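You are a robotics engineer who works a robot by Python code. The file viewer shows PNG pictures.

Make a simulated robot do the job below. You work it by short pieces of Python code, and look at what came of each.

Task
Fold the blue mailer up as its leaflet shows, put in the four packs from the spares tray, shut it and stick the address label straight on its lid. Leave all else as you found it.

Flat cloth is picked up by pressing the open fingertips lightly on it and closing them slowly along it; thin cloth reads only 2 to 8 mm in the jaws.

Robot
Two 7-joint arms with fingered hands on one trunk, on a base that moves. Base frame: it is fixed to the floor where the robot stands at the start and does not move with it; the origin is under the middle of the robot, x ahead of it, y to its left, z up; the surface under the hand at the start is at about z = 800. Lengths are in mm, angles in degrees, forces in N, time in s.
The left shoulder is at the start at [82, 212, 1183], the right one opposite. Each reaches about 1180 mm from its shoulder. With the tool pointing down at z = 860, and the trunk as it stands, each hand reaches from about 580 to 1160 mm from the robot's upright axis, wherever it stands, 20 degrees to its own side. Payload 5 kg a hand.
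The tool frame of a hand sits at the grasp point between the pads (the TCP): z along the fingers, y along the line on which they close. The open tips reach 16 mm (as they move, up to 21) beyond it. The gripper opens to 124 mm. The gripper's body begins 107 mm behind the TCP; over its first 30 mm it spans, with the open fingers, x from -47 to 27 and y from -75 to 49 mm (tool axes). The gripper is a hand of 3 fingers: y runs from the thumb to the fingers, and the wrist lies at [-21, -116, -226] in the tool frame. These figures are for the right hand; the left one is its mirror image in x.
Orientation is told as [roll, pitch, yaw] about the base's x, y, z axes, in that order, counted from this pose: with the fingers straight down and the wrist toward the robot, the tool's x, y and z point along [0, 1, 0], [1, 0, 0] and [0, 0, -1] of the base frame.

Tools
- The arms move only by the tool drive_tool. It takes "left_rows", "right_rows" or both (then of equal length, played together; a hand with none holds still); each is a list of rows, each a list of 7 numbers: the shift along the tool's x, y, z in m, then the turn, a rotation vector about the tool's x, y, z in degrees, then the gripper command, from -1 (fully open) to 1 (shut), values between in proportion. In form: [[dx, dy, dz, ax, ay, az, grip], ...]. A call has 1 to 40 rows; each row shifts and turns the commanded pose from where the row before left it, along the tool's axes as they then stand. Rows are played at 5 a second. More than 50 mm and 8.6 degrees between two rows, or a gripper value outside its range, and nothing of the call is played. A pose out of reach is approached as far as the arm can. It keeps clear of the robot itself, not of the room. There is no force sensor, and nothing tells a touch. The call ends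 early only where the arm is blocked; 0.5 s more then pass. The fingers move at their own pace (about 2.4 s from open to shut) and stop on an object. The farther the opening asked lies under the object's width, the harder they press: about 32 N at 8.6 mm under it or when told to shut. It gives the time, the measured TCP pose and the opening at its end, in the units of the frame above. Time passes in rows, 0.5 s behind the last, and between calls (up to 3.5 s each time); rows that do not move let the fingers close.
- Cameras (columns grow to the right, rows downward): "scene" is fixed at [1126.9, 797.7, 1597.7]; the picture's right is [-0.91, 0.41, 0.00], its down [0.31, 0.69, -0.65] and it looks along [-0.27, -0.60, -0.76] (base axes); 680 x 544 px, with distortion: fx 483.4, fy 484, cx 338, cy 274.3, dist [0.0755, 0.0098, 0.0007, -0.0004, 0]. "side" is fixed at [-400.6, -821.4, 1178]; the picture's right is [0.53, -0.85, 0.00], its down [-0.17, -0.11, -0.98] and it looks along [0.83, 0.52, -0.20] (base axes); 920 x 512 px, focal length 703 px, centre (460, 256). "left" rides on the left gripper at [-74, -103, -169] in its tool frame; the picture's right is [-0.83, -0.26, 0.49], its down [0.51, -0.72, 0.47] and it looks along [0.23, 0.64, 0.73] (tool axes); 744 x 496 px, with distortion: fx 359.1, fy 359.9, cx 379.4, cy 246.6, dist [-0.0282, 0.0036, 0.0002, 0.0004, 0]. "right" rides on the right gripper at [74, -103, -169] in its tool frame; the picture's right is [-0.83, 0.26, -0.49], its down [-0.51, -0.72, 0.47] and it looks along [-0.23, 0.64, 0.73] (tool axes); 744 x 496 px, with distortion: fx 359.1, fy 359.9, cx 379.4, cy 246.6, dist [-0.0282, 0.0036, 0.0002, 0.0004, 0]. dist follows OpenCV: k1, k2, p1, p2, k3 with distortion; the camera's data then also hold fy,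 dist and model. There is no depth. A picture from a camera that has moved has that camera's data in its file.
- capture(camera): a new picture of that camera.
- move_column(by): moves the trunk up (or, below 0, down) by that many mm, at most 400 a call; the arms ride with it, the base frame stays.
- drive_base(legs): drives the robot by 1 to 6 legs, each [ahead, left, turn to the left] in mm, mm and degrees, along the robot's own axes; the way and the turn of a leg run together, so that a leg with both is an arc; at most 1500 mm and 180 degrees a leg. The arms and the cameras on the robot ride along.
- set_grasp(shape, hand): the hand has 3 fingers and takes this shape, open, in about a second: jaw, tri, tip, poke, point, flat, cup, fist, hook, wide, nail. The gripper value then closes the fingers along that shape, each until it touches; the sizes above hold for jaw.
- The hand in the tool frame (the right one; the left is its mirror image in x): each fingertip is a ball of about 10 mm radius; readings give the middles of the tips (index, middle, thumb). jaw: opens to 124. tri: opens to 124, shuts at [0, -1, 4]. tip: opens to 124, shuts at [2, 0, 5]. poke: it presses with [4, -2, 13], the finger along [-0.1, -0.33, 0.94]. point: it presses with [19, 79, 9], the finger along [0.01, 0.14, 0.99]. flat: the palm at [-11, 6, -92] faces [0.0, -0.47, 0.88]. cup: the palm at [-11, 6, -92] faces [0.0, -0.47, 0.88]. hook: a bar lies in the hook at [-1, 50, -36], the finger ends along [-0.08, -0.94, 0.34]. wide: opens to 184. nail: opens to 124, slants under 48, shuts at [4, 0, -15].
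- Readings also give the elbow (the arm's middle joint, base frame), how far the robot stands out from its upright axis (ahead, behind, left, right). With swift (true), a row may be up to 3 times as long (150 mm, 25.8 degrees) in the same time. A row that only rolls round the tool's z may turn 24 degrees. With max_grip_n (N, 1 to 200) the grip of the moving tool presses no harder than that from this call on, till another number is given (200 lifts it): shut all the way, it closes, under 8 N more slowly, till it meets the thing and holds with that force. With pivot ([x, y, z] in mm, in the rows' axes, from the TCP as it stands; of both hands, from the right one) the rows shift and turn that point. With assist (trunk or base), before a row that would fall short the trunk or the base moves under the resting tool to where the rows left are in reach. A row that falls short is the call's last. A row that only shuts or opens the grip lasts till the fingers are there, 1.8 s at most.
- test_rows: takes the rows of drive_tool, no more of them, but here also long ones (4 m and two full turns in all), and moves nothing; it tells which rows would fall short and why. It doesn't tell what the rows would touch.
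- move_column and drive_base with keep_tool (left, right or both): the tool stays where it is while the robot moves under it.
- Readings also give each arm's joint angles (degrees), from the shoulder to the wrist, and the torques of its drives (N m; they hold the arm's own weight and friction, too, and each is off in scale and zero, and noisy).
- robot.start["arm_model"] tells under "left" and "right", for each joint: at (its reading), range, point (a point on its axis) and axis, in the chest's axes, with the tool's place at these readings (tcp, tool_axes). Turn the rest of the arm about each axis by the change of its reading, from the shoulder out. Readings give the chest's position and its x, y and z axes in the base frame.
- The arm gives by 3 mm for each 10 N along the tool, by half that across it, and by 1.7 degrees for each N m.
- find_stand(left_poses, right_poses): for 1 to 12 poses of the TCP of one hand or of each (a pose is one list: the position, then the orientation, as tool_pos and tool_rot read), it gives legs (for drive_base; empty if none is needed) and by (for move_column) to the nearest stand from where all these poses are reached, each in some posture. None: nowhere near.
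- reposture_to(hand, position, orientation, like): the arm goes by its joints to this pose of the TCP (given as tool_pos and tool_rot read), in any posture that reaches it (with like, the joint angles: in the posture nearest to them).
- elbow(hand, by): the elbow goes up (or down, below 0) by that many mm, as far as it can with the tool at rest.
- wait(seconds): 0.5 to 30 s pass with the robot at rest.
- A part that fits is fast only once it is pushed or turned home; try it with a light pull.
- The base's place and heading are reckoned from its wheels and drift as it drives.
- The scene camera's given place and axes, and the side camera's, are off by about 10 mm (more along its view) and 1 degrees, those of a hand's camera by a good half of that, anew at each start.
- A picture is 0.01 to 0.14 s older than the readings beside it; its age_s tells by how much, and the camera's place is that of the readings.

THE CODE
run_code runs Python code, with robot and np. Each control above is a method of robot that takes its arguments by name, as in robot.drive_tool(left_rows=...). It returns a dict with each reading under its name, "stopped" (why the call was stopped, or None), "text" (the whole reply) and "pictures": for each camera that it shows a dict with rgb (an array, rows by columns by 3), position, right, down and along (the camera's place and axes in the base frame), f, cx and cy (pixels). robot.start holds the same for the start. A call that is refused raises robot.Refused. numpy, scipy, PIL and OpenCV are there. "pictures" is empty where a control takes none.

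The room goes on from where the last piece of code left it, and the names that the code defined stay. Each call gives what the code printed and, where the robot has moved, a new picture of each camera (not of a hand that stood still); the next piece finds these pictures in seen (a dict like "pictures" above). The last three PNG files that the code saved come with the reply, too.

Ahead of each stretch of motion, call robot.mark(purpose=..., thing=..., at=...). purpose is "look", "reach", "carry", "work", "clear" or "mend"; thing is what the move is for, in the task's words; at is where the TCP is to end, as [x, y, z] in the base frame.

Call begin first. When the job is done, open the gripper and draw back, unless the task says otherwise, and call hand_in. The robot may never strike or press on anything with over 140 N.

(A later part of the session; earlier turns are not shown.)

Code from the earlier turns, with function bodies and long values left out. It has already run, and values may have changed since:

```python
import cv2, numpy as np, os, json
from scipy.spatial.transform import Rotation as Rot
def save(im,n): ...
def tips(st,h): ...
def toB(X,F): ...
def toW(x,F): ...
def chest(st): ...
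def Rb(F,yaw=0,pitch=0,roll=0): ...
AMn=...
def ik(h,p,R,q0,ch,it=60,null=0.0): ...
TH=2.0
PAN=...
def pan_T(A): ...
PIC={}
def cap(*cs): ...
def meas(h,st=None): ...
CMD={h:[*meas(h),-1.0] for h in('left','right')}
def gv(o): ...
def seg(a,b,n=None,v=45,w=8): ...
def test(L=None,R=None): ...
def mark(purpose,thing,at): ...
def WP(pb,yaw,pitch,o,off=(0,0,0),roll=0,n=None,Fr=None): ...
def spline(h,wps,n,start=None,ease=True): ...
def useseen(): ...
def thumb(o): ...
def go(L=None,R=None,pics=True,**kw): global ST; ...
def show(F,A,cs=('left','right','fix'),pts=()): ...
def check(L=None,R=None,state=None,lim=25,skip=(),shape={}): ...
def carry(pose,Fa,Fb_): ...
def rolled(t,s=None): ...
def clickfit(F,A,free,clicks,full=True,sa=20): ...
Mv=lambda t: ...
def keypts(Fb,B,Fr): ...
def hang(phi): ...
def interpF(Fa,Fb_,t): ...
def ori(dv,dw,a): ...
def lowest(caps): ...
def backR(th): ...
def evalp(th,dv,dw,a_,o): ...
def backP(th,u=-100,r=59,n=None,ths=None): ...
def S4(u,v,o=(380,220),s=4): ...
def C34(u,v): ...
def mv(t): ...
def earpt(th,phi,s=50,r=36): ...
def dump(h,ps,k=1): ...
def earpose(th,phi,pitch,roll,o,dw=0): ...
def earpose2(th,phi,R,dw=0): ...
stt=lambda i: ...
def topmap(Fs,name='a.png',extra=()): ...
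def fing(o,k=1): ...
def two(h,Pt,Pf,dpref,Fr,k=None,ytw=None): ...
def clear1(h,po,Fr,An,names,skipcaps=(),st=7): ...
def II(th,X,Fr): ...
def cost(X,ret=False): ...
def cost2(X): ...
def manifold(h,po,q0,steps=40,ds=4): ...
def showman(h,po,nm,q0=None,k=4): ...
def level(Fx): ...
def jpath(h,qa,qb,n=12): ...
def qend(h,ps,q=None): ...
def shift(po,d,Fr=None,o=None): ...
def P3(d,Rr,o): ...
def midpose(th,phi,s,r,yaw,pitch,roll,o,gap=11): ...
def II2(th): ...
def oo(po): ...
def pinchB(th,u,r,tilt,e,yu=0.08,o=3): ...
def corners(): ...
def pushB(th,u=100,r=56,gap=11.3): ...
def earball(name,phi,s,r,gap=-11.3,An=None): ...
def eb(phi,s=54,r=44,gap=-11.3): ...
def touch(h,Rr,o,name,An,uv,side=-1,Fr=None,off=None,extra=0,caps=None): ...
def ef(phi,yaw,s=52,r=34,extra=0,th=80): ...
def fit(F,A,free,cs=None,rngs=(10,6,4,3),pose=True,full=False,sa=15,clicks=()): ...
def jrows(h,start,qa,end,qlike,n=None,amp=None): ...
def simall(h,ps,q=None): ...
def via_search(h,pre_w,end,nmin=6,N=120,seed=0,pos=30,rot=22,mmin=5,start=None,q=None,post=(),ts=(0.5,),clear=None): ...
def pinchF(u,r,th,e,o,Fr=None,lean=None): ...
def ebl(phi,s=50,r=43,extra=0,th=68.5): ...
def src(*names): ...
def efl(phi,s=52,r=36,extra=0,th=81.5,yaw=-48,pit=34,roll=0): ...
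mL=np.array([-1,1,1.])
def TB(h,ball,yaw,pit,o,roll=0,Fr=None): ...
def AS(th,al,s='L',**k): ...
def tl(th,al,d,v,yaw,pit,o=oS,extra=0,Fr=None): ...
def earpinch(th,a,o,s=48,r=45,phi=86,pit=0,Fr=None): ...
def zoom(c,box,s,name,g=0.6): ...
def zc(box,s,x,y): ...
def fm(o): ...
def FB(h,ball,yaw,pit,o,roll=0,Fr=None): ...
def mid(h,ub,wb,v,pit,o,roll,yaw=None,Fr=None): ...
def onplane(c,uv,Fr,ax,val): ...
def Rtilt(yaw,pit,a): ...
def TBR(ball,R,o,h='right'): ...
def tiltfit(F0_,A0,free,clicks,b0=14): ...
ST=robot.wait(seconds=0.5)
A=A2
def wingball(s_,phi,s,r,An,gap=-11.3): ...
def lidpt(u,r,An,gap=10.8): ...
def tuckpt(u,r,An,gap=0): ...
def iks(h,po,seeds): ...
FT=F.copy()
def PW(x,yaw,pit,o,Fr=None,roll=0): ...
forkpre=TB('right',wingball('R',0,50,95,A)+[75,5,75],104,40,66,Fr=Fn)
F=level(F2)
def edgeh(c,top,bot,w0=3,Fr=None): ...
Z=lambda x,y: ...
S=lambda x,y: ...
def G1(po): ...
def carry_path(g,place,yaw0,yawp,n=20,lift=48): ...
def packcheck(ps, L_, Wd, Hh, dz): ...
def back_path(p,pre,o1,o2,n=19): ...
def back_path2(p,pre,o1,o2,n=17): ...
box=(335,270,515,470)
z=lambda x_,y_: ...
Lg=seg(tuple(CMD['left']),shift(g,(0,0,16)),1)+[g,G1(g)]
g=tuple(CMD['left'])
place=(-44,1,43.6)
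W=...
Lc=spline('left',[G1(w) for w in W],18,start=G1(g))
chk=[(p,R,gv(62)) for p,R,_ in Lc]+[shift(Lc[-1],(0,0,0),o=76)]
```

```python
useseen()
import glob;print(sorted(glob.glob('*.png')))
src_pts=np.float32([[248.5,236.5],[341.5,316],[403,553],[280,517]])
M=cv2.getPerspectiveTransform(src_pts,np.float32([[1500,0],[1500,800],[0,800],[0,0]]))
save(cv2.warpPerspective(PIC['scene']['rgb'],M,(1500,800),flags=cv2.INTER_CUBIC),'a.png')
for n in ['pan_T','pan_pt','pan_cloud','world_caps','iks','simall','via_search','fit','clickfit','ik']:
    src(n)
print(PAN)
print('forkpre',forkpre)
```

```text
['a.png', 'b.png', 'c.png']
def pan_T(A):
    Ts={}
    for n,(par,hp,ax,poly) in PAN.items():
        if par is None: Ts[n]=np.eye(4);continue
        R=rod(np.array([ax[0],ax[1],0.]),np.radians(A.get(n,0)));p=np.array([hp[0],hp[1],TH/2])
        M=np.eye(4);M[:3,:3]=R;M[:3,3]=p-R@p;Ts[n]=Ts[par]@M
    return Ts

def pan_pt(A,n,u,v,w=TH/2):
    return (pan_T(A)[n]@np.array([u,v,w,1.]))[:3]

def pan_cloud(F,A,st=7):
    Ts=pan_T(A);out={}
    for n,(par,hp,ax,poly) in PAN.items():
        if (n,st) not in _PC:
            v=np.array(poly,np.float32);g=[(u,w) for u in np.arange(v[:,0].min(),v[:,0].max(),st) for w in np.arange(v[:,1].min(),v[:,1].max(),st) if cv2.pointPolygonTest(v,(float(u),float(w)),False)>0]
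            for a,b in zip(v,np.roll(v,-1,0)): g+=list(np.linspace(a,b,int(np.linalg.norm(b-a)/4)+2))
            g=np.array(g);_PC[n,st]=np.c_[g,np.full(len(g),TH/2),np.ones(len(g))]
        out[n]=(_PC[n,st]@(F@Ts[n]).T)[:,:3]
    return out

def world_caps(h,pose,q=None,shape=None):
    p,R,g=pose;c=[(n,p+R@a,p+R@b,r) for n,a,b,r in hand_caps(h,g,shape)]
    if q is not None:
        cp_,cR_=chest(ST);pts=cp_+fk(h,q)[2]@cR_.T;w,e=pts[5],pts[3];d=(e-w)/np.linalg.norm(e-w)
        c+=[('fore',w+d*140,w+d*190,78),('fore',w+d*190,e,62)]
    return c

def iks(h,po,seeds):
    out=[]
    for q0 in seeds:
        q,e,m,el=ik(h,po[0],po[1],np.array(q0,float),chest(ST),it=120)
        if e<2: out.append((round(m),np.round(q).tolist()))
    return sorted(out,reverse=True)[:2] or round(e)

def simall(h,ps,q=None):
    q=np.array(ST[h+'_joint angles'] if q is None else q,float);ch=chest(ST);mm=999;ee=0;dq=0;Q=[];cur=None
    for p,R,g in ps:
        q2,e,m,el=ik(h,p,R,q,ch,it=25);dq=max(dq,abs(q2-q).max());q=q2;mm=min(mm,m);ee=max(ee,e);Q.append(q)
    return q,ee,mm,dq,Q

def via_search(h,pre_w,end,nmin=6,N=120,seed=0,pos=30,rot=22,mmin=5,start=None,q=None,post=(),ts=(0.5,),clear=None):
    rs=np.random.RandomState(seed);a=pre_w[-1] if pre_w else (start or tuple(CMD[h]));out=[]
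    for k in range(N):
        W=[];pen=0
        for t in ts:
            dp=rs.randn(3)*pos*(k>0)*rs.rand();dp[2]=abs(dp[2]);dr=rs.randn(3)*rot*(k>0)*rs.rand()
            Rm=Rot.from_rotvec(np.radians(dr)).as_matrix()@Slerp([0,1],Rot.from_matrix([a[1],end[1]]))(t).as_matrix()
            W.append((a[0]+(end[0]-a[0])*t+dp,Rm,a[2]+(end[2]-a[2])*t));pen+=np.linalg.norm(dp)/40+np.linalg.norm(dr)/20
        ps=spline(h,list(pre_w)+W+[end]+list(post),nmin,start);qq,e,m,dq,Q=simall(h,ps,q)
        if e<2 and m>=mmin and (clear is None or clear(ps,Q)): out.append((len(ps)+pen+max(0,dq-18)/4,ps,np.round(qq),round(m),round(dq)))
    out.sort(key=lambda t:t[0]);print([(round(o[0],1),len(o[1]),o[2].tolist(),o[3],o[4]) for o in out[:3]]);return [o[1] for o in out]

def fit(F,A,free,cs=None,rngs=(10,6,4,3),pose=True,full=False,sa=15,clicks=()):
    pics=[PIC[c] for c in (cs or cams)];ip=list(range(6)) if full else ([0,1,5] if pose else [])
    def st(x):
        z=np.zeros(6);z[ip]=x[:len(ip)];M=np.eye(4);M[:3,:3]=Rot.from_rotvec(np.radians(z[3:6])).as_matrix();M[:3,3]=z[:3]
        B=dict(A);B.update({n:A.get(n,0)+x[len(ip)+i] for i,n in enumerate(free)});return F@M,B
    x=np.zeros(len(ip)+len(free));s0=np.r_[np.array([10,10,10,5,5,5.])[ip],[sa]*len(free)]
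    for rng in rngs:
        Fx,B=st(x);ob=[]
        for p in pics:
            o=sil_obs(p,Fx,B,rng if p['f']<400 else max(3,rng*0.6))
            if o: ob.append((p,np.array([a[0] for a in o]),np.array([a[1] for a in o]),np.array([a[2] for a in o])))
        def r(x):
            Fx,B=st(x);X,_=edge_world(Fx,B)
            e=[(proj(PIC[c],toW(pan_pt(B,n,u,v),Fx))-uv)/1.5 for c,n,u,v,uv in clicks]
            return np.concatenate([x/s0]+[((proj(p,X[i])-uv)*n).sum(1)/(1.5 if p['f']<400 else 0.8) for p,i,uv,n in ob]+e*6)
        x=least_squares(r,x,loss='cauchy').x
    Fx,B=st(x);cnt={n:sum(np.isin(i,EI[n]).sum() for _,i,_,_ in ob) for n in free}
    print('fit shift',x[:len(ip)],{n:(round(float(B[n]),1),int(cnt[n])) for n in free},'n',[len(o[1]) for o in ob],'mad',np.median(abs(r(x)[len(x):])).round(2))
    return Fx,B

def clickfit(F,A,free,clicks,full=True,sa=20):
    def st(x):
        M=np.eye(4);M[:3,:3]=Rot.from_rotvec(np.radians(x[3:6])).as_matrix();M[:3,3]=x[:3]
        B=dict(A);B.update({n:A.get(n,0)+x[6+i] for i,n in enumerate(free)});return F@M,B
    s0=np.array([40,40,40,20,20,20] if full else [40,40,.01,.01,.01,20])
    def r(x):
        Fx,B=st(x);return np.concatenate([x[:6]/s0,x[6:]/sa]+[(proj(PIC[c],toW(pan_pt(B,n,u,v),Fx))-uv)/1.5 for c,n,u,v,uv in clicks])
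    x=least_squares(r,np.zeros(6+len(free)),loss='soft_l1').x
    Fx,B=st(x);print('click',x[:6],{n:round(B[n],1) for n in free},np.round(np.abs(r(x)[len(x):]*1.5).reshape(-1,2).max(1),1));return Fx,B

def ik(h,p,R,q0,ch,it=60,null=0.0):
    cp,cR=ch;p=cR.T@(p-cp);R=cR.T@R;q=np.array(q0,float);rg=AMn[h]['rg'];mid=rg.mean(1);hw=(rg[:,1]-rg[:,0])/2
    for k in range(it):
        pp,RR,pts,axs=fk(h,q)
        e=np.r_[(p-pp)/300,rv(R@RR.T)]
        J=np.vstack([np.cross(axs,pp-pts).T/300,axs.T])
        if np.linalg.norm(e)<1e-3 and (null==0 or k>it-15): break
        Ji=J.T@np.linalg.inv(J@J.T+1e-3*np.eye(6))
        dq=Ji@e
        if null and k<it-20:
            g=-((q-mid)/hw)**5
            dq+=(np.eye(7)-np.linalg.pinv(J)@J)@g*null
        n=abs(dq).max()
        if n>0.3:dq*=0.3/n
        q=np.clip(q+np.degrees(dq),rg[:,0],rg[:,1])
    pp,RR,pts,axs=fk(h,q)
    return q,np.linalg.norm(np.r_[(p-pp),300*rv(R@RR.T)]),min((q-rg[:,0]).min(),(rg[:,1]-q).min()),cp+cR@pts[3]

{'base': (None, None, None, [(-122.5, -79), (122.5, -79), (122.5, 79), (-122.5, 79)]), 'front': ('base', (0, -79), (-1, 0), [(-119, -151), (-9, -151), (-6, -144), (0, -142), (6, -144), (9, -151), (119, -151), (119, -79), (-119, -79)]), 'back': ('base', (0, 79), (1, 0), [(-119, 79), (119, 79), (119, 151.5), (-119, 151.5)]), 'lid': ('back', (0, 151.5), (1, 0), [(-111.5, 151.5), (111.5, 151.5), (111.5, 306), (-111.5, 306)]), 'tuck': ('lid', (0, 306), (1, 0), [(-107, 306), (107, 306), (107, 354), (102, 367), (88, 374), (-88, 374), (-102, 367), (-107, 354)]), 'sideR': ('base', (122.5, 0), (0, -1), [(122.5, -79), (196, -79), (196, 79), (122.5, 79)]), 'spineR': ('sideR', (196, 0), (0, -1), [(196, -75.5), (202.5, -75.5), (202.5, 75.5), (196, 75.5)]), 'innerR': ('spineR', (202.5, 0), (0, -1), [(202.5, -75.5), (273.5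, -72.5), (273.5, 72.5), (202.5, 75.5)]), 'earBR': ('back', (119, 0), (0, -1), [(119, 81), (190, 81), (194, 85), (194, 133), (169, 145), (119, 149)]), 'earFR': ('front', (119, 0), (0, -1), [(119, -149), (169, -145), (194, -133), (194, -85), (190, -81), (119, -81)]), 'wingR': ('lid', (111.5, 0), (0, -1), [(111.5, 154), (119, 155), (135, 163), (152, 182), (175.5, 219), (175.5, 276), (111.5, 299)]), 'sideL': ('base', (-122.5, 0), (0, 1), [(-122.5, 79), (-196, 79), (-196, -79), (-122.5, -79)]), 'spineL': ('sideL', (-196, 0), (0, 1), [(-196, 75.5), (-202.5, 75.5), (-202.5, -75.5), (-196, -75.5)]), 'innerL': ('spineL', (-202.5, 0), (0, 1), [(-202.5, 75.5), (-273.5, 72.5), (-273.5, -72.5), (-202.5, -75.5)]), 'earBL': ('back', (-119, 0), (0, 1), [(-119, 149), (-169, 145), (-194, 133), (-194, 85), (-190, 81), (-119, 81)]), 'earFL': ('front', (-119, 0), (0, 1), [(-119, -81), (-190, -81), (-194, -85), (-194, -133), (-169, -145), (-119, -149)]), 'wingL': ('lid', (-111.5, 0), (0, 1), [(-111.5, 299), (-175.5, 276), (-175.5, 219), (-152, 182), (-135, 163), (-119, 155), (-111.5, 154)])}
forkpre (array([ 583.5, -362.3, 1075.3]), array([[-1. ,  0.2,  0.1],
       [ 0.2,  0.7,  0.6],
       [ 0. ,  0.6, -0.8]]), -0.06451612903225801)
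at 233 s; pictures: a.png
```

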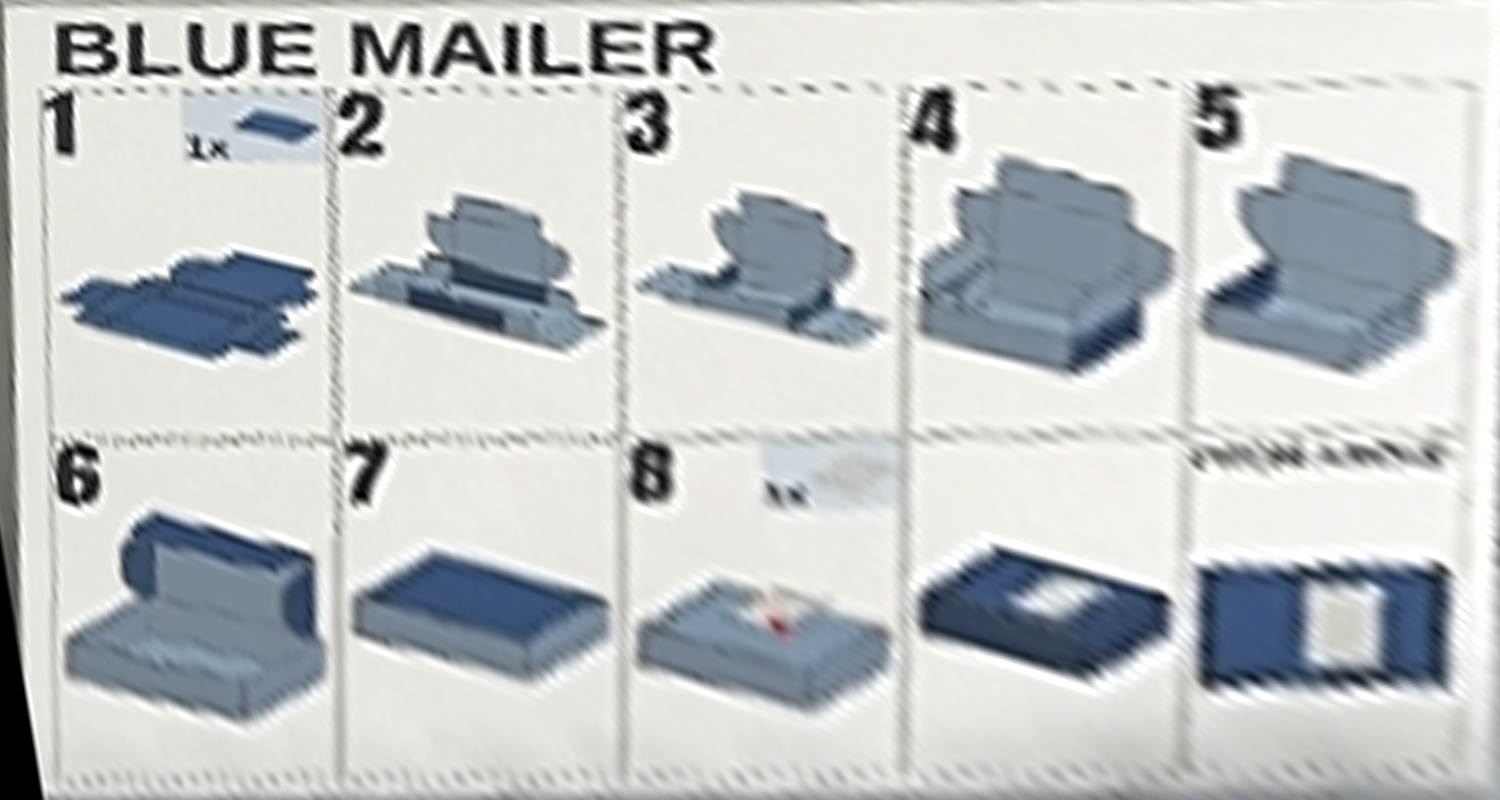

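```python
cap()
F_,A_=fit(F,A,['back','lid','front','wingL','wingR','tuck'],rngs=(6,4,3),sa=5)
show(F_,A_)
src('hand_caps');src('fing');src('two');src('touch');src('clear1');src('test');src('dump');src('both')
```

```text
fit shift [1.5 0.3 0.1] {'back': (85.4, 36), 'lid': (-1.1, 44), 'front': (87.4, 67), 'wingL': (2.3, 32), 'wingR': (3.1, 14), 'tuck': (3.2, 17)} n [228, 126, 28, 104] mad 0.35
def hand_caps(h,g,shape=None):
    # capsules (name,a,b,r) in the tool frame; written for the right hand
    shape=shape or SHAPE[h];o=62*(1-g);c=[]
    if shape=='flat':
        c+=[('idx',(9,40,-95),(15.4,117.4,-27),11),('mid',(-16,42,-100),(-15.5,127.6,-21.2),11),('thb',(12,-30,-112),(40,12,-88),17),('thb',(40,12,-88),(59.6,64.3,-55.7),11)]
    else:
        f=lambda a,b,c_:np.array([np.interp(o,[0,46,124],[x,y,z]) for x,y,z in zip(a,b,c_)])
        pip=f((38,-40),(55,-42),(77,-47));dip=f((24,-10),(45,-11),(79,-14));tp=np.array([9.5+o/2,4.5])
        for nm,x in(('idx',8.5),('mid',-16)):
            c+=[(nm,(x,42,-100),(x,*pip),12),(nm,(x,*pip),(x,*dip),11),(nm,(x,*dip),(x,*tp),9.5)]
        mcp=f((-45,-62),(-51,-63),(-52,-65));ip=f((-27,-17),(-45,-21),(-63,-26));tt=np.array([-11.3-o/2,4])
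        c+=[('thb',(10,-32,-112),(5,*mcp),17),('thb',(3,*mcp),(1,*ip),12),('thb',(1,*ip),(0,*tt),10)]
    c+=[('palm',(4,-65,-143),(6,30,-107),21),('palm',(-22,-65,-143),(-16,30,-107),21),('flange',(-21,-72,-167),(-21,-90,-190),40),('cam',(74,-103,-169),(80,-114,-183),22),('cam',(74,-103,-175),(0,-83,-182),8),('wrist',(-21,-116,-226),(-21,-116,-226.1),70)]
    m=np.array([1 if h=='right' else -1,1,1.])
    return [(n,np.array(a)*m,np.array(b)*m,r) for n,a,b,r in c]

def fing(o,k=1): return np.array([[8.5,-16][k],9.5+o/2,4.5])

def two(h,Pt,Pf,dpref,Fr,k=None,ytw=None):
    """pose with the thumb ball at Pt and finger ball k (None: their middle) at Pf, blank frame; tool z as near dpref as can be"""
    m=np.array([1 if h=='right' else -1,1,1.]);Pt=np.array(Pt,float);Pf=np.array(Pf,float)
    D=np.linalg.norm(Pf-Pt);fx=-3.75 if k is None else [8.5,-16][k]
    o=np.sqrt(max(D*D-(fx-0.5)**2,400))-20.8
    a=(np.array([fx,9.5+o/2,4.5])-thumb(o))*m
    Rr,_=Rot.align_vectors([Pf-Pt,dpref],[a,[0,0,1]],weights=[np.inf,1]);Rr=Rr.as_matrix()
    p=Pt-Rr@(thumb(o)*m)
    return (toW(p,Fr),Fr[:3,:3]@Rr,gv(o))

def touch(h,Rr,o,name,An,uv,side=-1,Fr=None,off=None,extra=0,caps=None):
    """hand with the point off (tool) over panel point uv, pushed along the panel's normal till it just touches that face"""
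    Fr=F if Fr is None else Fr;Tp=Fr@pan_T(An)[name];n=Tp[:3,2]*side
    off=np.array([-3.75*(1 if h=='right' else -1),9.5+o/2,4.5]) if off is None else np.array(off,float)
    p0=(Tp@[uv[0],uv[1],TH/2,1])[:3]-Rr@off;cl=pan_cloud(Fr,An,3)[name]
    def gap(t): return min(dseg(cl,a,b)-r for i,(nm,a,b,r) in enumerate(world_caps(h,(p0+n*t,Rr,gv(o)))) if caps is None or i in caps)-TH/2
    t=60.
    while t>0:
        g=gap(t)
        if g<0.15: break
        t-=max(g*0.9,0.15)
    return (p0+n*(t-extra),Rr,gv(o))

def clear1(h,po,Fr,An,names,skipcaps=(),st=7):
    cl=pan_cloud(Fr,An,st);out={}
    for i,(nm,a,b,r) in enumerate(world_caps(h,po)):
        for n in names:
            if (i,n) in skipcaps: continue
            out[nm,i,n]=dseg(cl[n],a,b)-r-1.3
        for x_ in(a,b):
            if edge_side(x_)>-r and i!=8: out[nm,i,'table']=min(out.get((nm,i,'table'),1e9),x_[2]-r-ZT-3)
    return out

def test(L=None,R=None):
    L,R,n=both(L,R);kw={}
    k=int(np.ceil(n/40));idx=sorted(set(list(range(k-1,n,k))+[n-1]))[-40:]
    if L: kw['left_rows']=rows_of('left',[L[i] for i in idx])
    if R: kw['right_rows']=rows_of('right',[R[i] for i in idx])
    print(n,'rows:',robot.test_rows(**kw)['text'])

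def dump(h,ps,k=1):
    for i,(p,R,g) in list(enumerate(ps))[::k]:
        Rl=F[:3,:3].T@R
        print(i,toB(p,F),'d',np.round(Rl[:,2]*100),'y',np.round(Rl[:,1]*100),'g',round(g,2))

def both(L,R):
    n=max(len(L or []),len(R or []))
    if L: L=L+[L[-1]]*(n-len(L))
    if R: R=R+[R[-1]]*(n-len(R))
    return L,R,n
at 233 s; pictures: a.png, b.png, c.png
```

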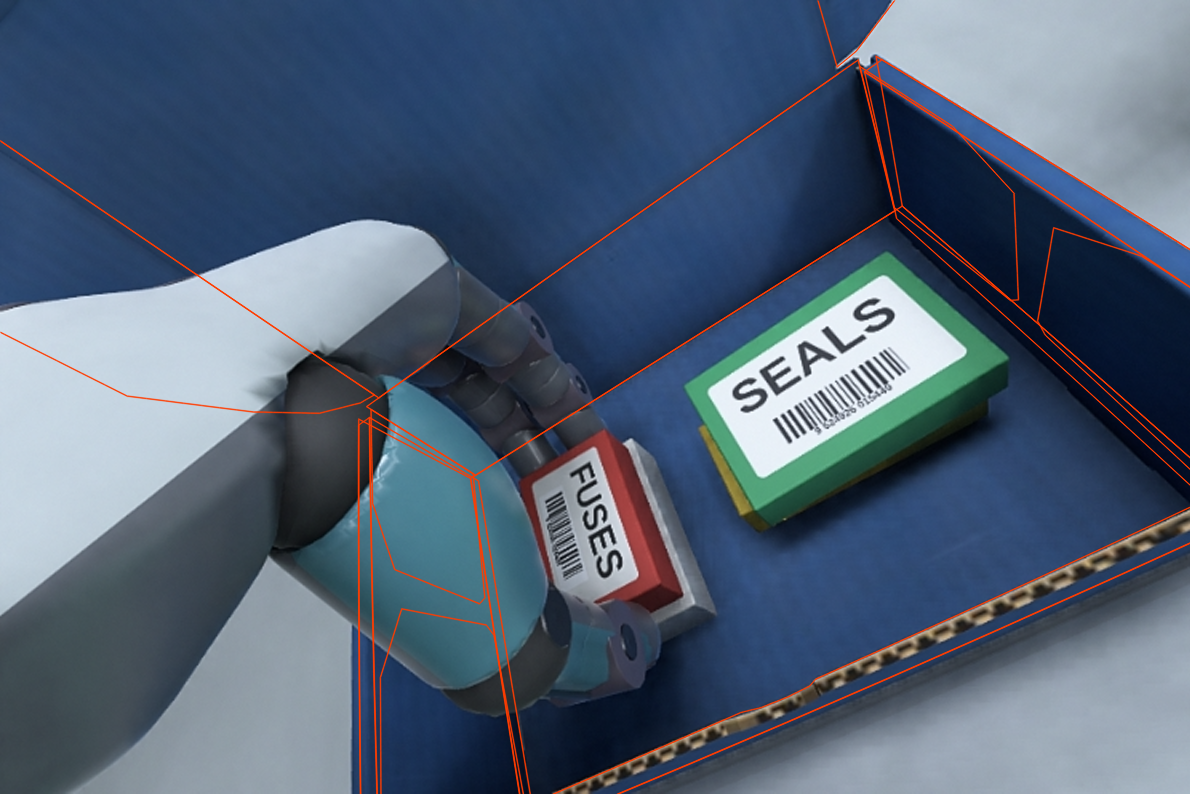

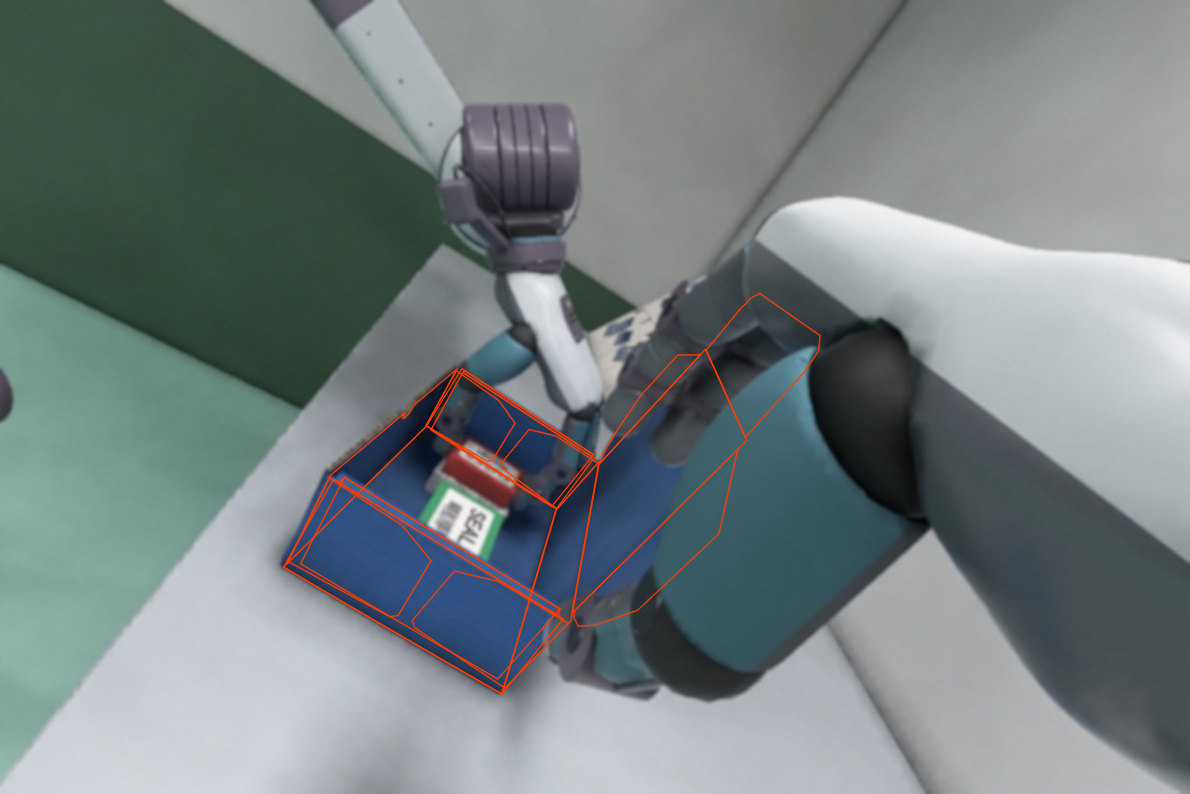

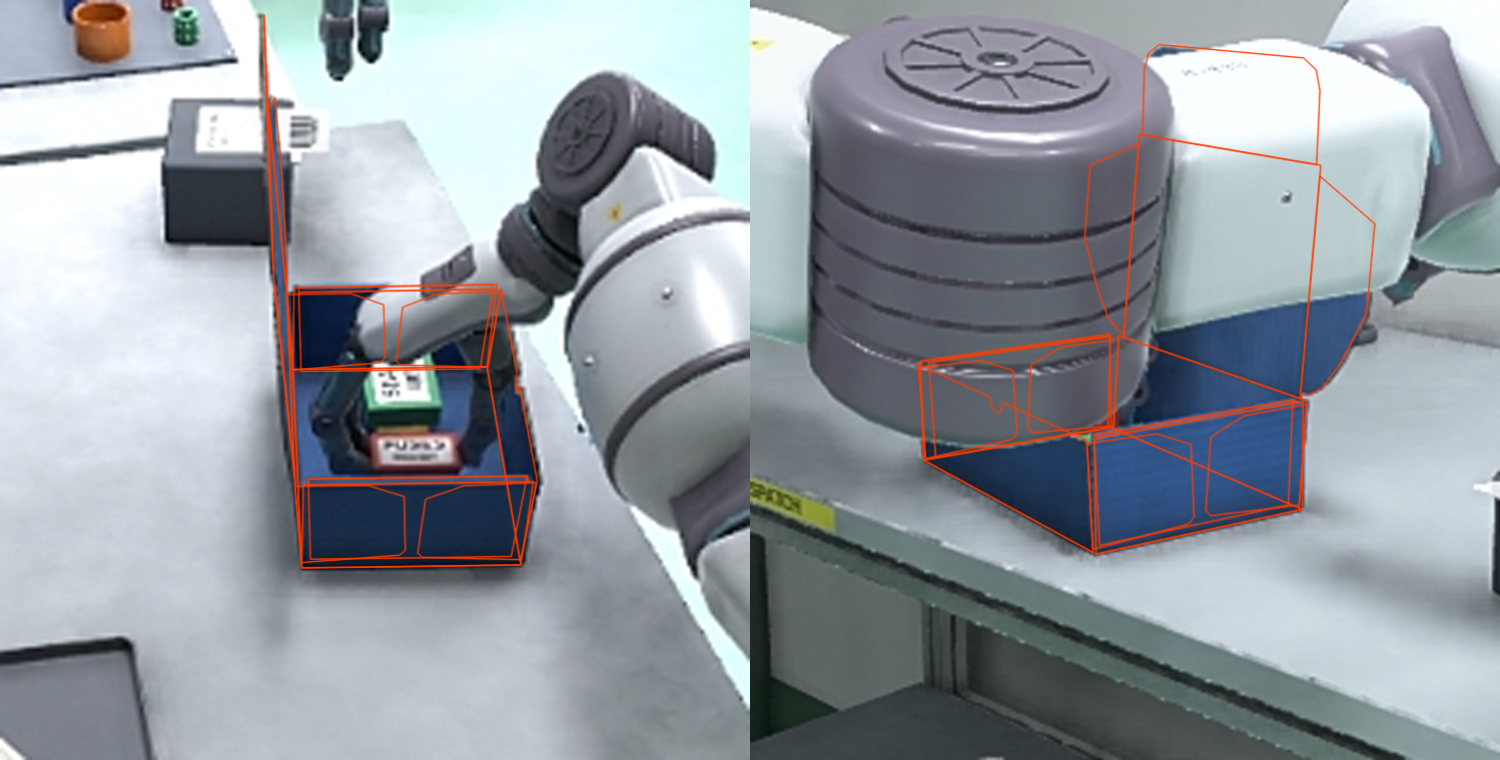

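```python
F,A=F_,A_
from scipy.optimize import brentq
def lam(An): return An['back']+An['lid']-90
def FLid(An,Fr=None):
    Fr=F if Fr is None else Fr;M=np.eye(4);M[:3,:3]=Rot.from_euler('x',lam(An),degrees=True).as_matrix();return Fr@M
def lidco(pw,An,Fr=None):
    Fr=F if Fr is None else Fr;q_=toB(pw,Fr@pan_T(An)['lid']);return np.array([q_[...,0],q_[...,1]-151.5,q_[...,2]-TH/2]).T
def wpose(h,An,phi,s,r,yaw,pit,roll,o,gap=-11.3):
    sg=1 if h=='right' else -1;Rr=Rb(FLid(An),sg*yaw,pit,sg*roll)
    b=toW(wingball('R' if sg>0 else 'L',phi,s,r,An,gap),F)
    return (b-Rr@(thumb(o)*(1 if sg>0 else mL)),Rr,gv(o))
def midball(h,po):
    o=62*(1-po[2]);return po[0]+po[1]@(fing(o,1)*(1 if h=='right' else mL))
def fyaw(h,An,phi,s,r,pit,roll,o,n=10.8,gap=-11.3):
    return brentq(lambda y:lidco(midball(h,wpose(h,An,phi,s,r,y,pit,roll,o,gap)),An)[2]-n,30,175)
names=['lid','tuck','wingR','wingL','spineR','spineL','front']
def worst(h,po,An,k=3,skip=()):
    w='wingR' if h=='right' else 'wingL'
    c=clear1(h,po,F,An,names,skipcaps=[(8,w)]+list(skip),st=5);return [(a[0],a[1],a[2],round(b,1)) for a,b in sorted(c.items(),key=lambda t:t[1])[:k]]
qR=np.array(ST['right_joint angles']);qL0=[102,47,-63,73,142,-85,-80]
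print(lam(A))
for pit,roll,o,rt in[(30,0,58,100),(30,-15,58,100),(30,15,58,100),(42,0,66,88),(42,-15,66,88),(42,15,66,88)]:
    print('---',pit,roll,o,rt)
    for h in('right',):
        q=qR
        for phi,s in((3,53),(25,51),(48,49)):
            y=fyaw(h,A,phi,s,rt,pit,roll,o);po=wpose(h,A,phi,s,rt,y,pit,roll,o);An=dict(A,wingR=phi,wingL=phi)
            q,e,m,el=ik(h,po[0],po[1],q,chest(ST),it=100)
            print(phi,round(y),np.round(lidco(midball(h,po),A)),worst(h,po,An,3,[(5,'lid')]),round(e),round(m),np.round(q))
```

```text
-5.685923683711721
--- 30 0 58 100
3 120 [ 97. 139.  11.] [('mid', 3, 'tuck', np.float64(-10.5)), ('mid', 4, 'tuck', np.float64(-6.6)), ('mid', 4, 'lid', np.float64(0.4))] 0 4 [ 110.   22.  -69.   41.  140. -111.  -89.]
25 103 [ 92. 139.  11.] [('mid', 3, 'tuck', np.float64(-8.5)), ('mid', 4, 'tuck', np.float64(-4.9)), ('mid', 4, 'lid', np.float64(-0.1))] 0 24 [106.  33. -67.  61. 140. -90. -77.]
48 89 [ 85. 139.  11.] [('mid', 3, 'tuck', np.float64(-4.8)), ('mid', 4, 'tuck', np.float64(-3.1)), ('mid', 4, 'lid', np.float64(-0.6))] 0 27 [104.  41. -67.  76. 137. -72. -67.]
--- 30 -15 58 100
3 111 [ 99. 142.  11.] [('mid', 5, 'tuck', np.float64(3.0)), ('thb', 7, 'wingR', np.float64(3.7)), ('mid', 4, 'tuck', np.float64(3.9))] 0 21 [105.  32. -64.  60. 139. -94. -93.]
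25 94 [ 94. 142.  11.] [('mid', 5, 'tuck', np.float64(3.0)), ('mid', 4, 'tuck', np.float64(3.6)), ('thb', 7, 'wingR', np.float64(4.2))] 0 28 [102.  42. -64.  77. 136. -72. -82.]
48 80 [ 87. 142.  11.] [('mid', 5, 'tuck', np.float64(2.7)), ('mid', 4, 'tuck', np.float64(2.9)), ('mid', 4, 'lid', np.float64(4.5))] 0 35 [101.  48. -66.  91. 129. -54. -68.]
--- 30 15 58 100
3 126 [ 94. 134.  11.] [('mid', 4, 'tuck', np.float64(-10.1)), ('mid', 3, 'tuck', np.float64(-7.6)), ('idx', 0, 'tuck', np.float64(-5.9))] 58 0 [ 119.   11. -103.   23.  164. -115.  -92.]
25 110 [ 89. 134.  11.] [('mid', 4, 'tuck', np.float64(-11.9)), ('mid', 3, 'tuck', np.float64(-7.2)), ('mid', 4, 'lid', np.float64(-6.3))] 0 0 [ 120.   24.  -99.   43.  164. -103.  -81.]
48 97 [ 82. 134.  11.] [('mid', 4, 'tuck', np.float64(-12.0)), ('mid', 3, 'tuck', np.float64(-8.2)), ('mid', 4, 'lid', np.float64(-7.1))] 0 0 [121.  34. -99.  61. 164. -83. -73.]
--- 42 0 66 88
3 121 [101. 146.  11.] [('mid', 4, 'tuck', np.float64(-7.2)), ('mid', 3, 'tuck', np.float64(-3.2)), ('mid', 5, 'tuck', np.float64(-1.8))] 14 0 [ 112.   18.  -83.   29.  160. -115.  -95.]
25 104 [ 96. 146.  11.] [('mid', 4, 'tuck', np.float64(-6.1)), ('mid', 3, 'tuck', np.float64(-5.3)), ('mid', 5, 'tuck', np.float64(-1.1))] 0 3 [110.  34. -81.  57. 161. -89. -87.]
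48 89 [ 88. 146.  11.] [('mid', 3, 'tuck', np.float64(-4.2)), ('mid', 4, 'tuck', np.float64(-3.2)), ('mid', 5, 'tuck', np.float64(-0.3))] 0 4 [109.  44. -81.  75. 160. -66. -82.]
--- 42 -15 66 88
3 108 [103. 148.  11.] [('mid', 5, 'tuck', np.float64(1.1)), ('mid', 4, 'tuck', np.float64(1.8)), ('mid', 5, 'wingR', np.float64(2.8))] 0 17 [101.  32. -61.  56. 147. -95. -95.]
25 90 [ 98. 148.  11.] [('mid', 5, 'tuck', np.float64(1.3)), ('mid', 4, 'tuck', np.float64(3.1)), ('thb', 7, 'wingR', np.float64(5.3))] 0 19 [ 96.  43. -60.  76. 145. -70. -87.]
48 75 [ 91. 148.  11.] [('mid', 5, 'tuck', np.float64(1.3)), ('mid', 4, 'tuck', np.float64(3.5)), ('thb', 7, 'wingR', np.float64(6.7))] 0 25 [ 94.  50. -61.  92. 139. -47. -77.]
--- 42 15 66 88
3 131 [ 96. 140.  11.] [('mid', 4, 'tuck', np.float64(-10.5)), ('mid', 4, 'lid', np.float64(-5.5)), ('mid', 5, 'tuck', np.float64(-5.5))] 145 0 [ 114.    4.  -86.    5.  159. -115.  -89.]
25 115 [ 91. 140.  11.] [('mid', 4, 'tuck', np.float64(-10.6)), ('mid', 4, 'lid', np.float64(-5.7)), ('mid', 5, 'tuck', np.float64(-5.5))] 497 0 [ 104.  -23.  -96.    2.  155. -115. -132.]
48 101 [ 83. 140.  11.] [('mid', 4, 'tuck', np.float64(-10.7)), ('mid', 3, 'tuck', np.float64(-6.6)), ('mid', 4, 'lid', np.float64(-5.4))] 1083 0 [  45.  -23. -116.    2.  139. -115. -172.]
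at 233 s; pictures: none, as the robot has not moved
```

```python
PIT,ROLL,OO,RT=31,-17,58,98
def wing_seq(h,A0,s0=53,phi1=48,phi2=95,lam2=45,n=(5,5,7)):
    ps=[];As=[];y0=fyaw(h,A0,3,s0,RT,PIT,ROLL,OO)
    for phi in np.linspace(3,phi1,n[0]+1):
        s=s0-2.5*(phi-3)/(phi1-3);y=fyaw(h,A0,phi,s,RT,PIT,ROLL,OO);ps.append(wpose(h,A0,phi,s,RT,y,PIT,ROLL,OO));As.append(dict(A0,wingR=phi,wingL=phi))
    s1=s
    for phi in np.linspace(phi1,phi2,n[1]+1)[1:]:
        s=s1-10*np.radians(phi-phi1);ps.append(wpose(h,A0,phi,s,RT,y,PIT,ROLL,OO));As.append(dict(A0,wingR=phi,wingL=phi))
    for l in np.linspace(lam(A0),lam2,n[2]+1)[1:]:
        An=dict(A0,wingR=phi2,wingL=phi2);An['lid']=l+90-An['back'];ps.append(wpose(h,An,phi2,s,RT,y,PIT,ROLL,OO));As.append(An)
    return ps,As
for h in('right','left'):
    ps,As=wing_seq(h,A);q=np.array([105,32,-64,60,139,-94,-93.]);print(h)
    for po,An in zip(ps,As):
        q,e,m,el=ik(h,po[0],po[1],q,chest(ST),it=100)
        print(round(An['wingR']),round(lam(An)),np.round(toB(po[0],F)),np.round(lidco(midball(h,po),An)),[(a,b,c,float(d)) for a,b,c,d in worst(h,po,An,2,[(5,'lid'),(5,'tuck'),(4,'tuck')])],round(e),round(m),np.round(q),'wrist',np.round(toB(po[0]+po[1]@(np.array([-21,-116,-226])*(1 if h=='right' else mL)),F)))
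```

```text
right
3 -6 [137.  88. 195.] [100. 141.  11.] [('thb', 7, 'wingR', 3.4), ('mid', 5, 'wingR', 5.0)] 0 23 [104.  33. -63.  62. 139. -92. -94.] wrist [346. 157. 323.]
12 -6 [135.  83. 196.] [ 98. 141.  11.] [('thb', 7, 'wingR', 3.6), ('mid', 4, 'lid', 5.6)] 0 26 [102.  38. -62.  70. 138. -82. -90.] wrist [350. 125. 326.]
21 -6 [133.  79. 196.] [ 96. 141.  11.] [('thb', 7, 'wingR', 3.9), ('mid', 4, 'lid', 5.4)] 0 27 [101.  41. -62.  77. 137. -74. -85.] wrist [349.  95. 329.]
30 -6 [129.  75. 196.] [ 94. 141.  11.] [('thb', 7, 'wingR', 4.3), ('mid', 4, 'lid', 5.2)] 0 30 [100.  45. -63.  83. 134. -65. -80.] wrist [345.  65. 332.]
39 -6 [125.  71. 197.] [ 92. 141.  11.] [('thb', 7, 'wingR', 4.9), ('mid', 4, 'lid', 5.1)] 0 33 [100.  48. -64.  89. 131. -57. -74.] wrist [337.  38. 335.]
48 -6 [121.  68. 197.] [ 89. 141.  11.] [('mid', 4, 'lid', 4.8), ('thb', 7, 'wingR', 5.6)] 0 37 [100.  50. -66.  94. 127. -50. -68.] wrist [327.  14. 337.]
57 -6 [114.  63. 198.] [ 82. 141.  16.] [('thb', 7, 'wingR', 7.9), ('mid', 4, 'lid', 9.6)] 0 37 [100.  50. -66.  95. 127. -49. -67.] wrist [320.   9. 338.]
67 -6 [107.  59. 198.] [ 75. 141.  20.] [('thb', 7, 'wingR', 10.5), ('mid', 4, 'lid', 13.4)] 0 38 [101.  50. -66.  96. 126. -48. -66.] wrist [313.   5. 338.]
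76 -6 [100.  56. 198.] [ 68. 141.  22.] [('thb', 7, 'wingR', 13.1), ('mid', 4, 'lid', 16.0)] 0 38 [101.  50. -67.  96. 126. -48. -65.] wrist [306.   2. 339.]
86 -6 [ 93.  55. 198.] [ 61. 141.  24.] [('thb', 7, 'wingR', 15.2), ('mid', 4, 'lid', 17.3)] 0 39 [101.  50. -67.  97. 125. -47. -64.] wrist [299.   1. 339.]
95 -6 [ 86.  55. 198.] [ 54. 141.  24.] [('thb', 7, 'wingR', 16.9), ('mid', 4, 'lid', 17.4)] 0 39 [101.  49. -67.  97. 125. -46. -64.] wrist [292.   1. 339.]
95 2 [ 86.  39. 194.] [ 54. 141.  24.] [('thb', 7, 'wingR', 16.9), ('mid', 4, 'lid', 17.4)] 0 41 [ 98.  52. -66. 103. 123. -41. -68.] wrist [292. -32. 326.]
95 9 [ 86.  24. 187.] [ 54. 141.  24.] [('thb', 7, 'wingR', 16.9), ('mid', 4, 'lid', 17.4)] 0 37 [ 94.  55. -64. 107. 121. -36. -74.] wrist [292. -63. 309.]
95 16 [ 86.  11. 178.] [ 54. 141.  24.] [('thb', 7, 'wingR', 16.9), ('mid', 4, 'lid', 17.4)] 0 33 [ 90.  57. -62. 111. 121. -31. -81.] wrist [292. -91. 289.]
95 23 [ 86.  -2. 168.] [ 54. 141.  24.] [('thb', 7, 'wingR', 16.9), ('mid', 4, 'lid', 17.4)] 0 29 [ 84.  58. -59. 115. 121. -27. -90.] wrist [ 292. -117.  265.]
95 31 [ 86. -13. 156.] [ 54. 141.  24.] [('thb', 7, 'wingR', 16.9), ('mid', 4, 'lid', 17.4)] 0 27 [  77.   59.  -55.  117.  123.  -24. -101.] wrist [ 292. -140.  238.]
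95 38 [ 86. -23. 143.] [ 54. 141.  24.] [('thb', 7, 'wingR', 16.9), ('mid', 4, 'lid', 17.4)] 0 26 [  69.   58.  -49.  118.  126.  -22. -114.] wrist [ 292. -159.  208.]
95 45 [ 86. -31. 129.] [ 54. 141.  24.] [('thb', 7, 'wingR', 16.9), ('mid', 4, 'lid', 17.4)] 0 25 [  60.   56.  -42.  119.  129.  -23. -127.] wrist [ 292. -174.  177.]
left
3 -6 [-137.   88.  195.] [-100.  141.   11.] [('thb', 7, 'wingL', 3.4), ('mid', 5, 'wingL', 5.0)] 0 24 [ 98.  47. -60.  79. 140. -77. -88.] wrist [-346.  157.  323.]
12 -6 [-135.   83.  196.] [-98. 141.  11.] [('thb', 7, 'wingL', 3.6), ('mid', 4, 'lid', 5.6)] 0 26 [ 97.  51. -60.  85. 138. -68. -83.] wrist [-350.  125.  326.]
21 -6 [-133.   79.  196.] [-96. 141.  11.] [('thb', 7, 'wingL', 3.9), ('mid', 4, 'lid', 5.4)] 0 29 [ 97.  54. -61.  91. 135. -59. -77.] wrist [-349.   95.  329.]
30 -6 [-129.   75.  196.] [-94. 141.  11.] [('thb', 7, 'wingL', 4.3), ('mid', 4, 'lid', 5.2)] 0 33 [ 97.  57. -63.  97. 131. -51. -71.] wrist [-345.   65.  332.]
39 -6 [-125.   71.  197.] [-92. 141.  11.] [('thb', 7, 'wingL', 4.9), ('mid', 4, 'lid', 5.1)] 0 38 [ 98.  59. -65. 102. 126. -43. -63.] wrist [-337.   38.  335.]
48 -6 [-121.   68.  197.] [-89. 141.  11.] [('mid', 4, 'lid', 4.8), ('thb', 7, 'wingL', 5.6)] 0 38 [100.  61. -68. 106. 119. -36. -54.] wrist [-327.   14.  337.]
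57 -6 [-114.   63.  198.] [-82. 141.  16.] [('thb', 7, 'wingL', 7.9), ('mid', 4, 'lid', 9.6)] 0 37 [100.  61. -69. 107. 118. -35. -52.] wrist [-320.    9.  338.]
67 -6 [-107.   59.  198.] [-75. 141.  20.] [('thb', 7, 'wingL', 10.5), ('mid', 4, 'lid', 13.4)] 0 37 [101.  61. -70. 107. 117. -35. -51.] wrist [-313.    5.  338.]
76 -6 [-100.   56.  198.] [-68. 141.  22.] [('thb', 7, 'wingL', 13.1), ('mid', 4, 'lid', 16.0)] 0 36 [101.  61. -70. 108. 116. -34. -50.] wrist [-306.    2.  339.]
86 -6 [-93.  55. 198.] [-61. 141.  24.] [('thb', 7, 'wingL', 15.3), ('mid', 4, 'lid', 17.3)] 0 36 [102.  60. -71. 108. 115. -34. -49.] wrist [-299.    1.  339.]
95 -6 [-86.  55. 198.] [-54. 141.  24.] [('thb', 7, 'wingL', 16.9), ('mid', 4, 'lid', 17.4)] 0 36 [102.  59. -71. 108. 114. -33. -47.] wrist [-292.    1.  339.]
95 2 [-86.  39. 194.] [-54. 141.  24.] [('thb', 7, 'wingL', 16.9), ('mid', 4, 'lid', 17.4)] 0 31 [101.  62. -72. 113. 109. -27. -49.] wrist [-292.  -32.  326.]
95 9 [-86.  24. 187.] [-54. 141.  24.] [('thb', 7, 'wingL', 16.9), ('mid', 4, 'lid', 17.4)] 0 26 [ 99.  64. -73. 118. 103. -21. -50.] wrist [-292.  -63.  309.]
95 16 [-86.  11. 178.] [-54. 141.  24.] [('thb', 7, 'wingL', 16.9), ('mid', 4, 'lid', 17.4)] 0 22 [ 98.  66. -75. 122.  95. -15. -50.] wrist [-292.  -91.  289.]
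95 23 [-86.  -2. 168.] [-54. 141.  24.] [('thb', 7, 'wingL', 16.9), ('mid', 4, 'lid', 17.4)] 0 19 [ 95.  68. -76. 125.  81.  -9. -45.] wrist [-292. -117.  265.]
95 31 [-86. -13. 156.] [-54. 141.  24.] [('thb', 7, 'wingL', 16.9), ('mid', 4, 'lid', 17.4)] 0 17 [ 85.  68. -69. 127.  62.  -6. -37.] wrist [-292. -140.  238.]
95 38 [-86. -23. 143.] [-54. 141.  24.] [('thb', 7, 'wingL', 16.9), ('mid', 4, 'lid', 17.4)] 0 16 [ 72.  67. -59. 128.  49.  -5. -36.] wrist [-292. -159.  208.]
95 45 [-86. -31. 129.] [-54. 141.  24.] [('thb', 7, 'wingL', 16.9), ('mid', 4, 'lid', 17.4)] 0 16 [ 62.  65. -51. 128.  41.  -2. -39.] wrist [-292. -174.  177.]
at 233 s; pictures: none, as the robot has not moved
```

```python
def LA(l,t=None,w=90,A0=None):
    An=dict(A if A0 is None else A0);An['lid']=l+90-An['back'];An['wingR']=An['wingL']=w
    if t is not None: An['tuck']=t
    return An
sd=[[60,56,-42,119,129,-23,-127],[60,56,-42,119,129,23,-127],[60,56,-42,119,-30,30,20],[40,40,-30,110,90,60,-90],[90,40,-60,120,30,-60,30],[20,30,-30,110,60,60,-60],[60,60,-60,120,150,60,-150]]
print(AMn['right']['rg'].tolist())
for l,t,p in[(43,3,68),(43,28,93),(43,68,93)]:
    An=LA(l,t);po=WP(tuckpt(0,45,An),0,p,0);print(l,t,p,np.round(toB(po[0],F)),iks('right',po,sd))
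for l,t,p in[(43,42,22),(43,42,35),(50,100,22),(70,100,42),(70,100,30)]:
    An=LA(l,t);po=TB('right',tuckpt(0,46,An,-11.3),0,p,40);print(l,t,p,np.round(toB(po[0],F)),iks('right',po,sd))
sl=[[102,59,-71,108,114,-33,-47],[98,47,-60,79,140,-77,-88],[88,37,-66,119,32,-96,74]]
for yaw,p in[(-90,10),(-80,20),(-100,15),(-70,10)]:
    po=WP((-20,95,35),yaw,p,70);print('backstop',yaw,p,iks('left',po,sl))
```

```text
[[-66.0, 170.0], [-23.0, 147.0], [-147.0, 147.0], [2.0, 144.0], [-164.0, 164.0], [-115.0, 115.0], [-172.0, 172.0]]
43 3 68 [  0. -53. 218.] [(8, [57.0, 29.0, -55.0, 136.0, -50.0, -65.0, 64.0]), (8, [56.0, 29.0, -55.0, 136.0, 130.0, 65.0, -116.0])]
43 28 93 [  0. -63. 201.] [(20, [49.0, 30.0, -57.0, 124.0, 85.0, 56.0, -83.0]), (20, [44.0, 26.0, -50.0, 124.0, 82.0, 50.0, -82.0])]
43 68 93 [  0. -63. 170.] [(23, [48.0, 30.0, -58.0, 121.0, 81.0, 58.0, -79.0]), (23, [43.0, 27.0, -52.0, 121.0, 78.0, 52.0, -77.0])]
43 42 22 [  0. -38. 217.] [(11, [88.0, 29.0, -56.0, 133.0, 17.0, -102.0, 61.0]), (11, [85.0, 27.0, -53.0, 133.0, 16.0, -103.0, 58.0])]
43 42 35 [  1. -42. 223.] [(7, [82.0, 30.0, -57.0, 137.0, 0.0, -96.0, 60.0]), (7, [71.0, 22.0, -46.0, 137.0, -5.0, -95.0, 46.0])]
50 100 22 [  0. -39. 154.] [(12, [82.0, 30.0, -58.0, 132.0, 11.0, -97.0, 61.0]), (12, [75.0, 26.0, -52.0, 132.0, 7.0, -98.0, 54.0])]
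70 100 42 [  0. -59. 107.] [(8, [63.0, 32.0, -61.0, 136.0, -24.0, -81.0, 62.0]), (8, [57.0, 29.0, -54.0, 136.0, 155.0, 78.0, -124.0])]
70 100 30 [  1. -55. 102.] [(10, [71.0, 32.0, -61.0, 134.0, -7.0, -89.0, 62.0]), (10, [56.0, 21.0, -45.0, 134.0, -12.0, -86.0, 43.0])]
backstop -90 10 [(56, [97.0, 38.0, -69.0, 84.0, 104.0, -59.0, -50.0]), (52, [104.0, 39.0, -80.0, 84.0, 112.0, -53.0, -52.0])]
backstop -80 20 [(54, [94.0, 43.0, -71.0, 90.0, 108.0, -43.0, -47.0]), (51, [99.0, 44.0, -78.0, 90.0, 113.0, -39.0, -48.0])]
backstop -100 15 [(50, [95.0, 36.0, -67.0, 78.0, 114.0, -65.0, -65.0]), (44, [100.0, 37.0, -76.0, 78.0, 120.0, -61.0, -67.0])]
backstop -70 10 [(50, [109.0, 44.0, -90.0, 94.0, 95.0, -37.0, -20.0]), (50, [108.0, 44.0, -89.0, 94.0, 94.0, -37.0, -20.0])]
at 233 s; pictures: none, as the robot has not moved
```

```python
def fork_ins(h,A0,dy=10,g=6):
    y=fyaw(h,A0,3,53,RT,PIT,ROLL,OO,n=10.8+g,gap=-11.3-g);return wpose(h,A0,3,53,RT,y,PIT,ROLL,OO,gap=-11.3-g),y
insR,yR=fork_ins('right',A);insL,yL=fork_ins('left',A);print(yR,yL)
preR=shift(insR,(48,1,10));preL=shift(insL,(-48,1,10))
print(worst('right',insR,A,4),worst('right',preR,A,3))
pl=Lc[-1];st0=shift(pl,(0,0,0),o=74)
def rollpose(x_,yaw,pit,roll,o): return WP(x_,yaw,pit,o,roll=roll)
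WL=[shift(st0,(0,0,42)),rollpose((-62,-14,128),-12,3,2,70),rollpose((-135,-8,180),-52,14,8,62),rollpose((-192,52,206),-98,27,12,OO),preL,insL]
Lp=[st0]+spline('left',WL,20,start=st0)
n=len(Lp);print(n)
cur=tuple(CMD['right']);Rq=spline('right',[shift(preR,(10,-4,0)),shift(preR,(-14,0,-3)),insR],9)
Rp=[cur]*(n-len(Rq))+Rq
check(Lp,Rp,(F,A),lim=60,skip=('packs','tray'))
q,e,m,dq,Q=simall('left',Lp);print(np.round(q),e,m,dq);q,e,m,dq,Q=simall('right',Rp);print(np.round(q),e,m,dq)
test(Lp,Rp)
```

```text
120.86498383724087 120.86498383724089
[('mid', 5, 'lid', np.float64(6.2)), ('mid', 5, 'wingR', np.float64(7.2)), ('mid', 5, 'tuck', np.float64(9.2)), ('mid', 4, 'tuck', np.float64(10.0))] [('mid', 5, 'wingR', np.float64(12.5)), ('idx', 2, 'wingR', np.float64(26.7)), ('mid', 4, 'wingR', np.float64(29.5))]
22
  near ('left', 'mid', 'wingL') 8.0 row 20
  near ('right', 'mid', 'wingR') 5.9 row 20
  near ('left', 'mid', 'lid') 7.4 row 21
  near ('left', 'thb', 'wingL') 7.5 row 21
  near ('right', 'mid', 'lid') 7.4 row 21
  joints {'left': (15, 7, array([ 93.,  55., -59., 129.,  49., -72.,  40.])), 'right': (5, 18, array([ 108.,   30.,  -64.,   48.,  140., -110., -102.]))} {'left': array([ 96.,  40., -51.,  70., 136., -93., -90.]), 'right': array([ 106.,   27.,  -64.,   51.,  140., -105., -101.])}
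[ 96.  40. -51.  70. 136. -93. -90.] 0.2880069819731669 14.714479416588773 18.620447900120112
[ 106.   27.  -64.   51.  140. -105. -101.] 0.29299164898285507 5.493829854062213 5.833026102750409
22 rows: every row is in reach
left fingertips at the last pose, as now bent (base frame): [[680.0, -46.0, 1011.0], [693.0, -65.0, 1016.0], [744.0, -22.0, 972.0]]
right fingertips at the last pose, as now bent (base frame): [[586.0, -257.0, 1014.0], [610.0, -255.0, 1019.0], [612.0, -327.0, 970.0]]
at 233 s; pictures: scene, side
```

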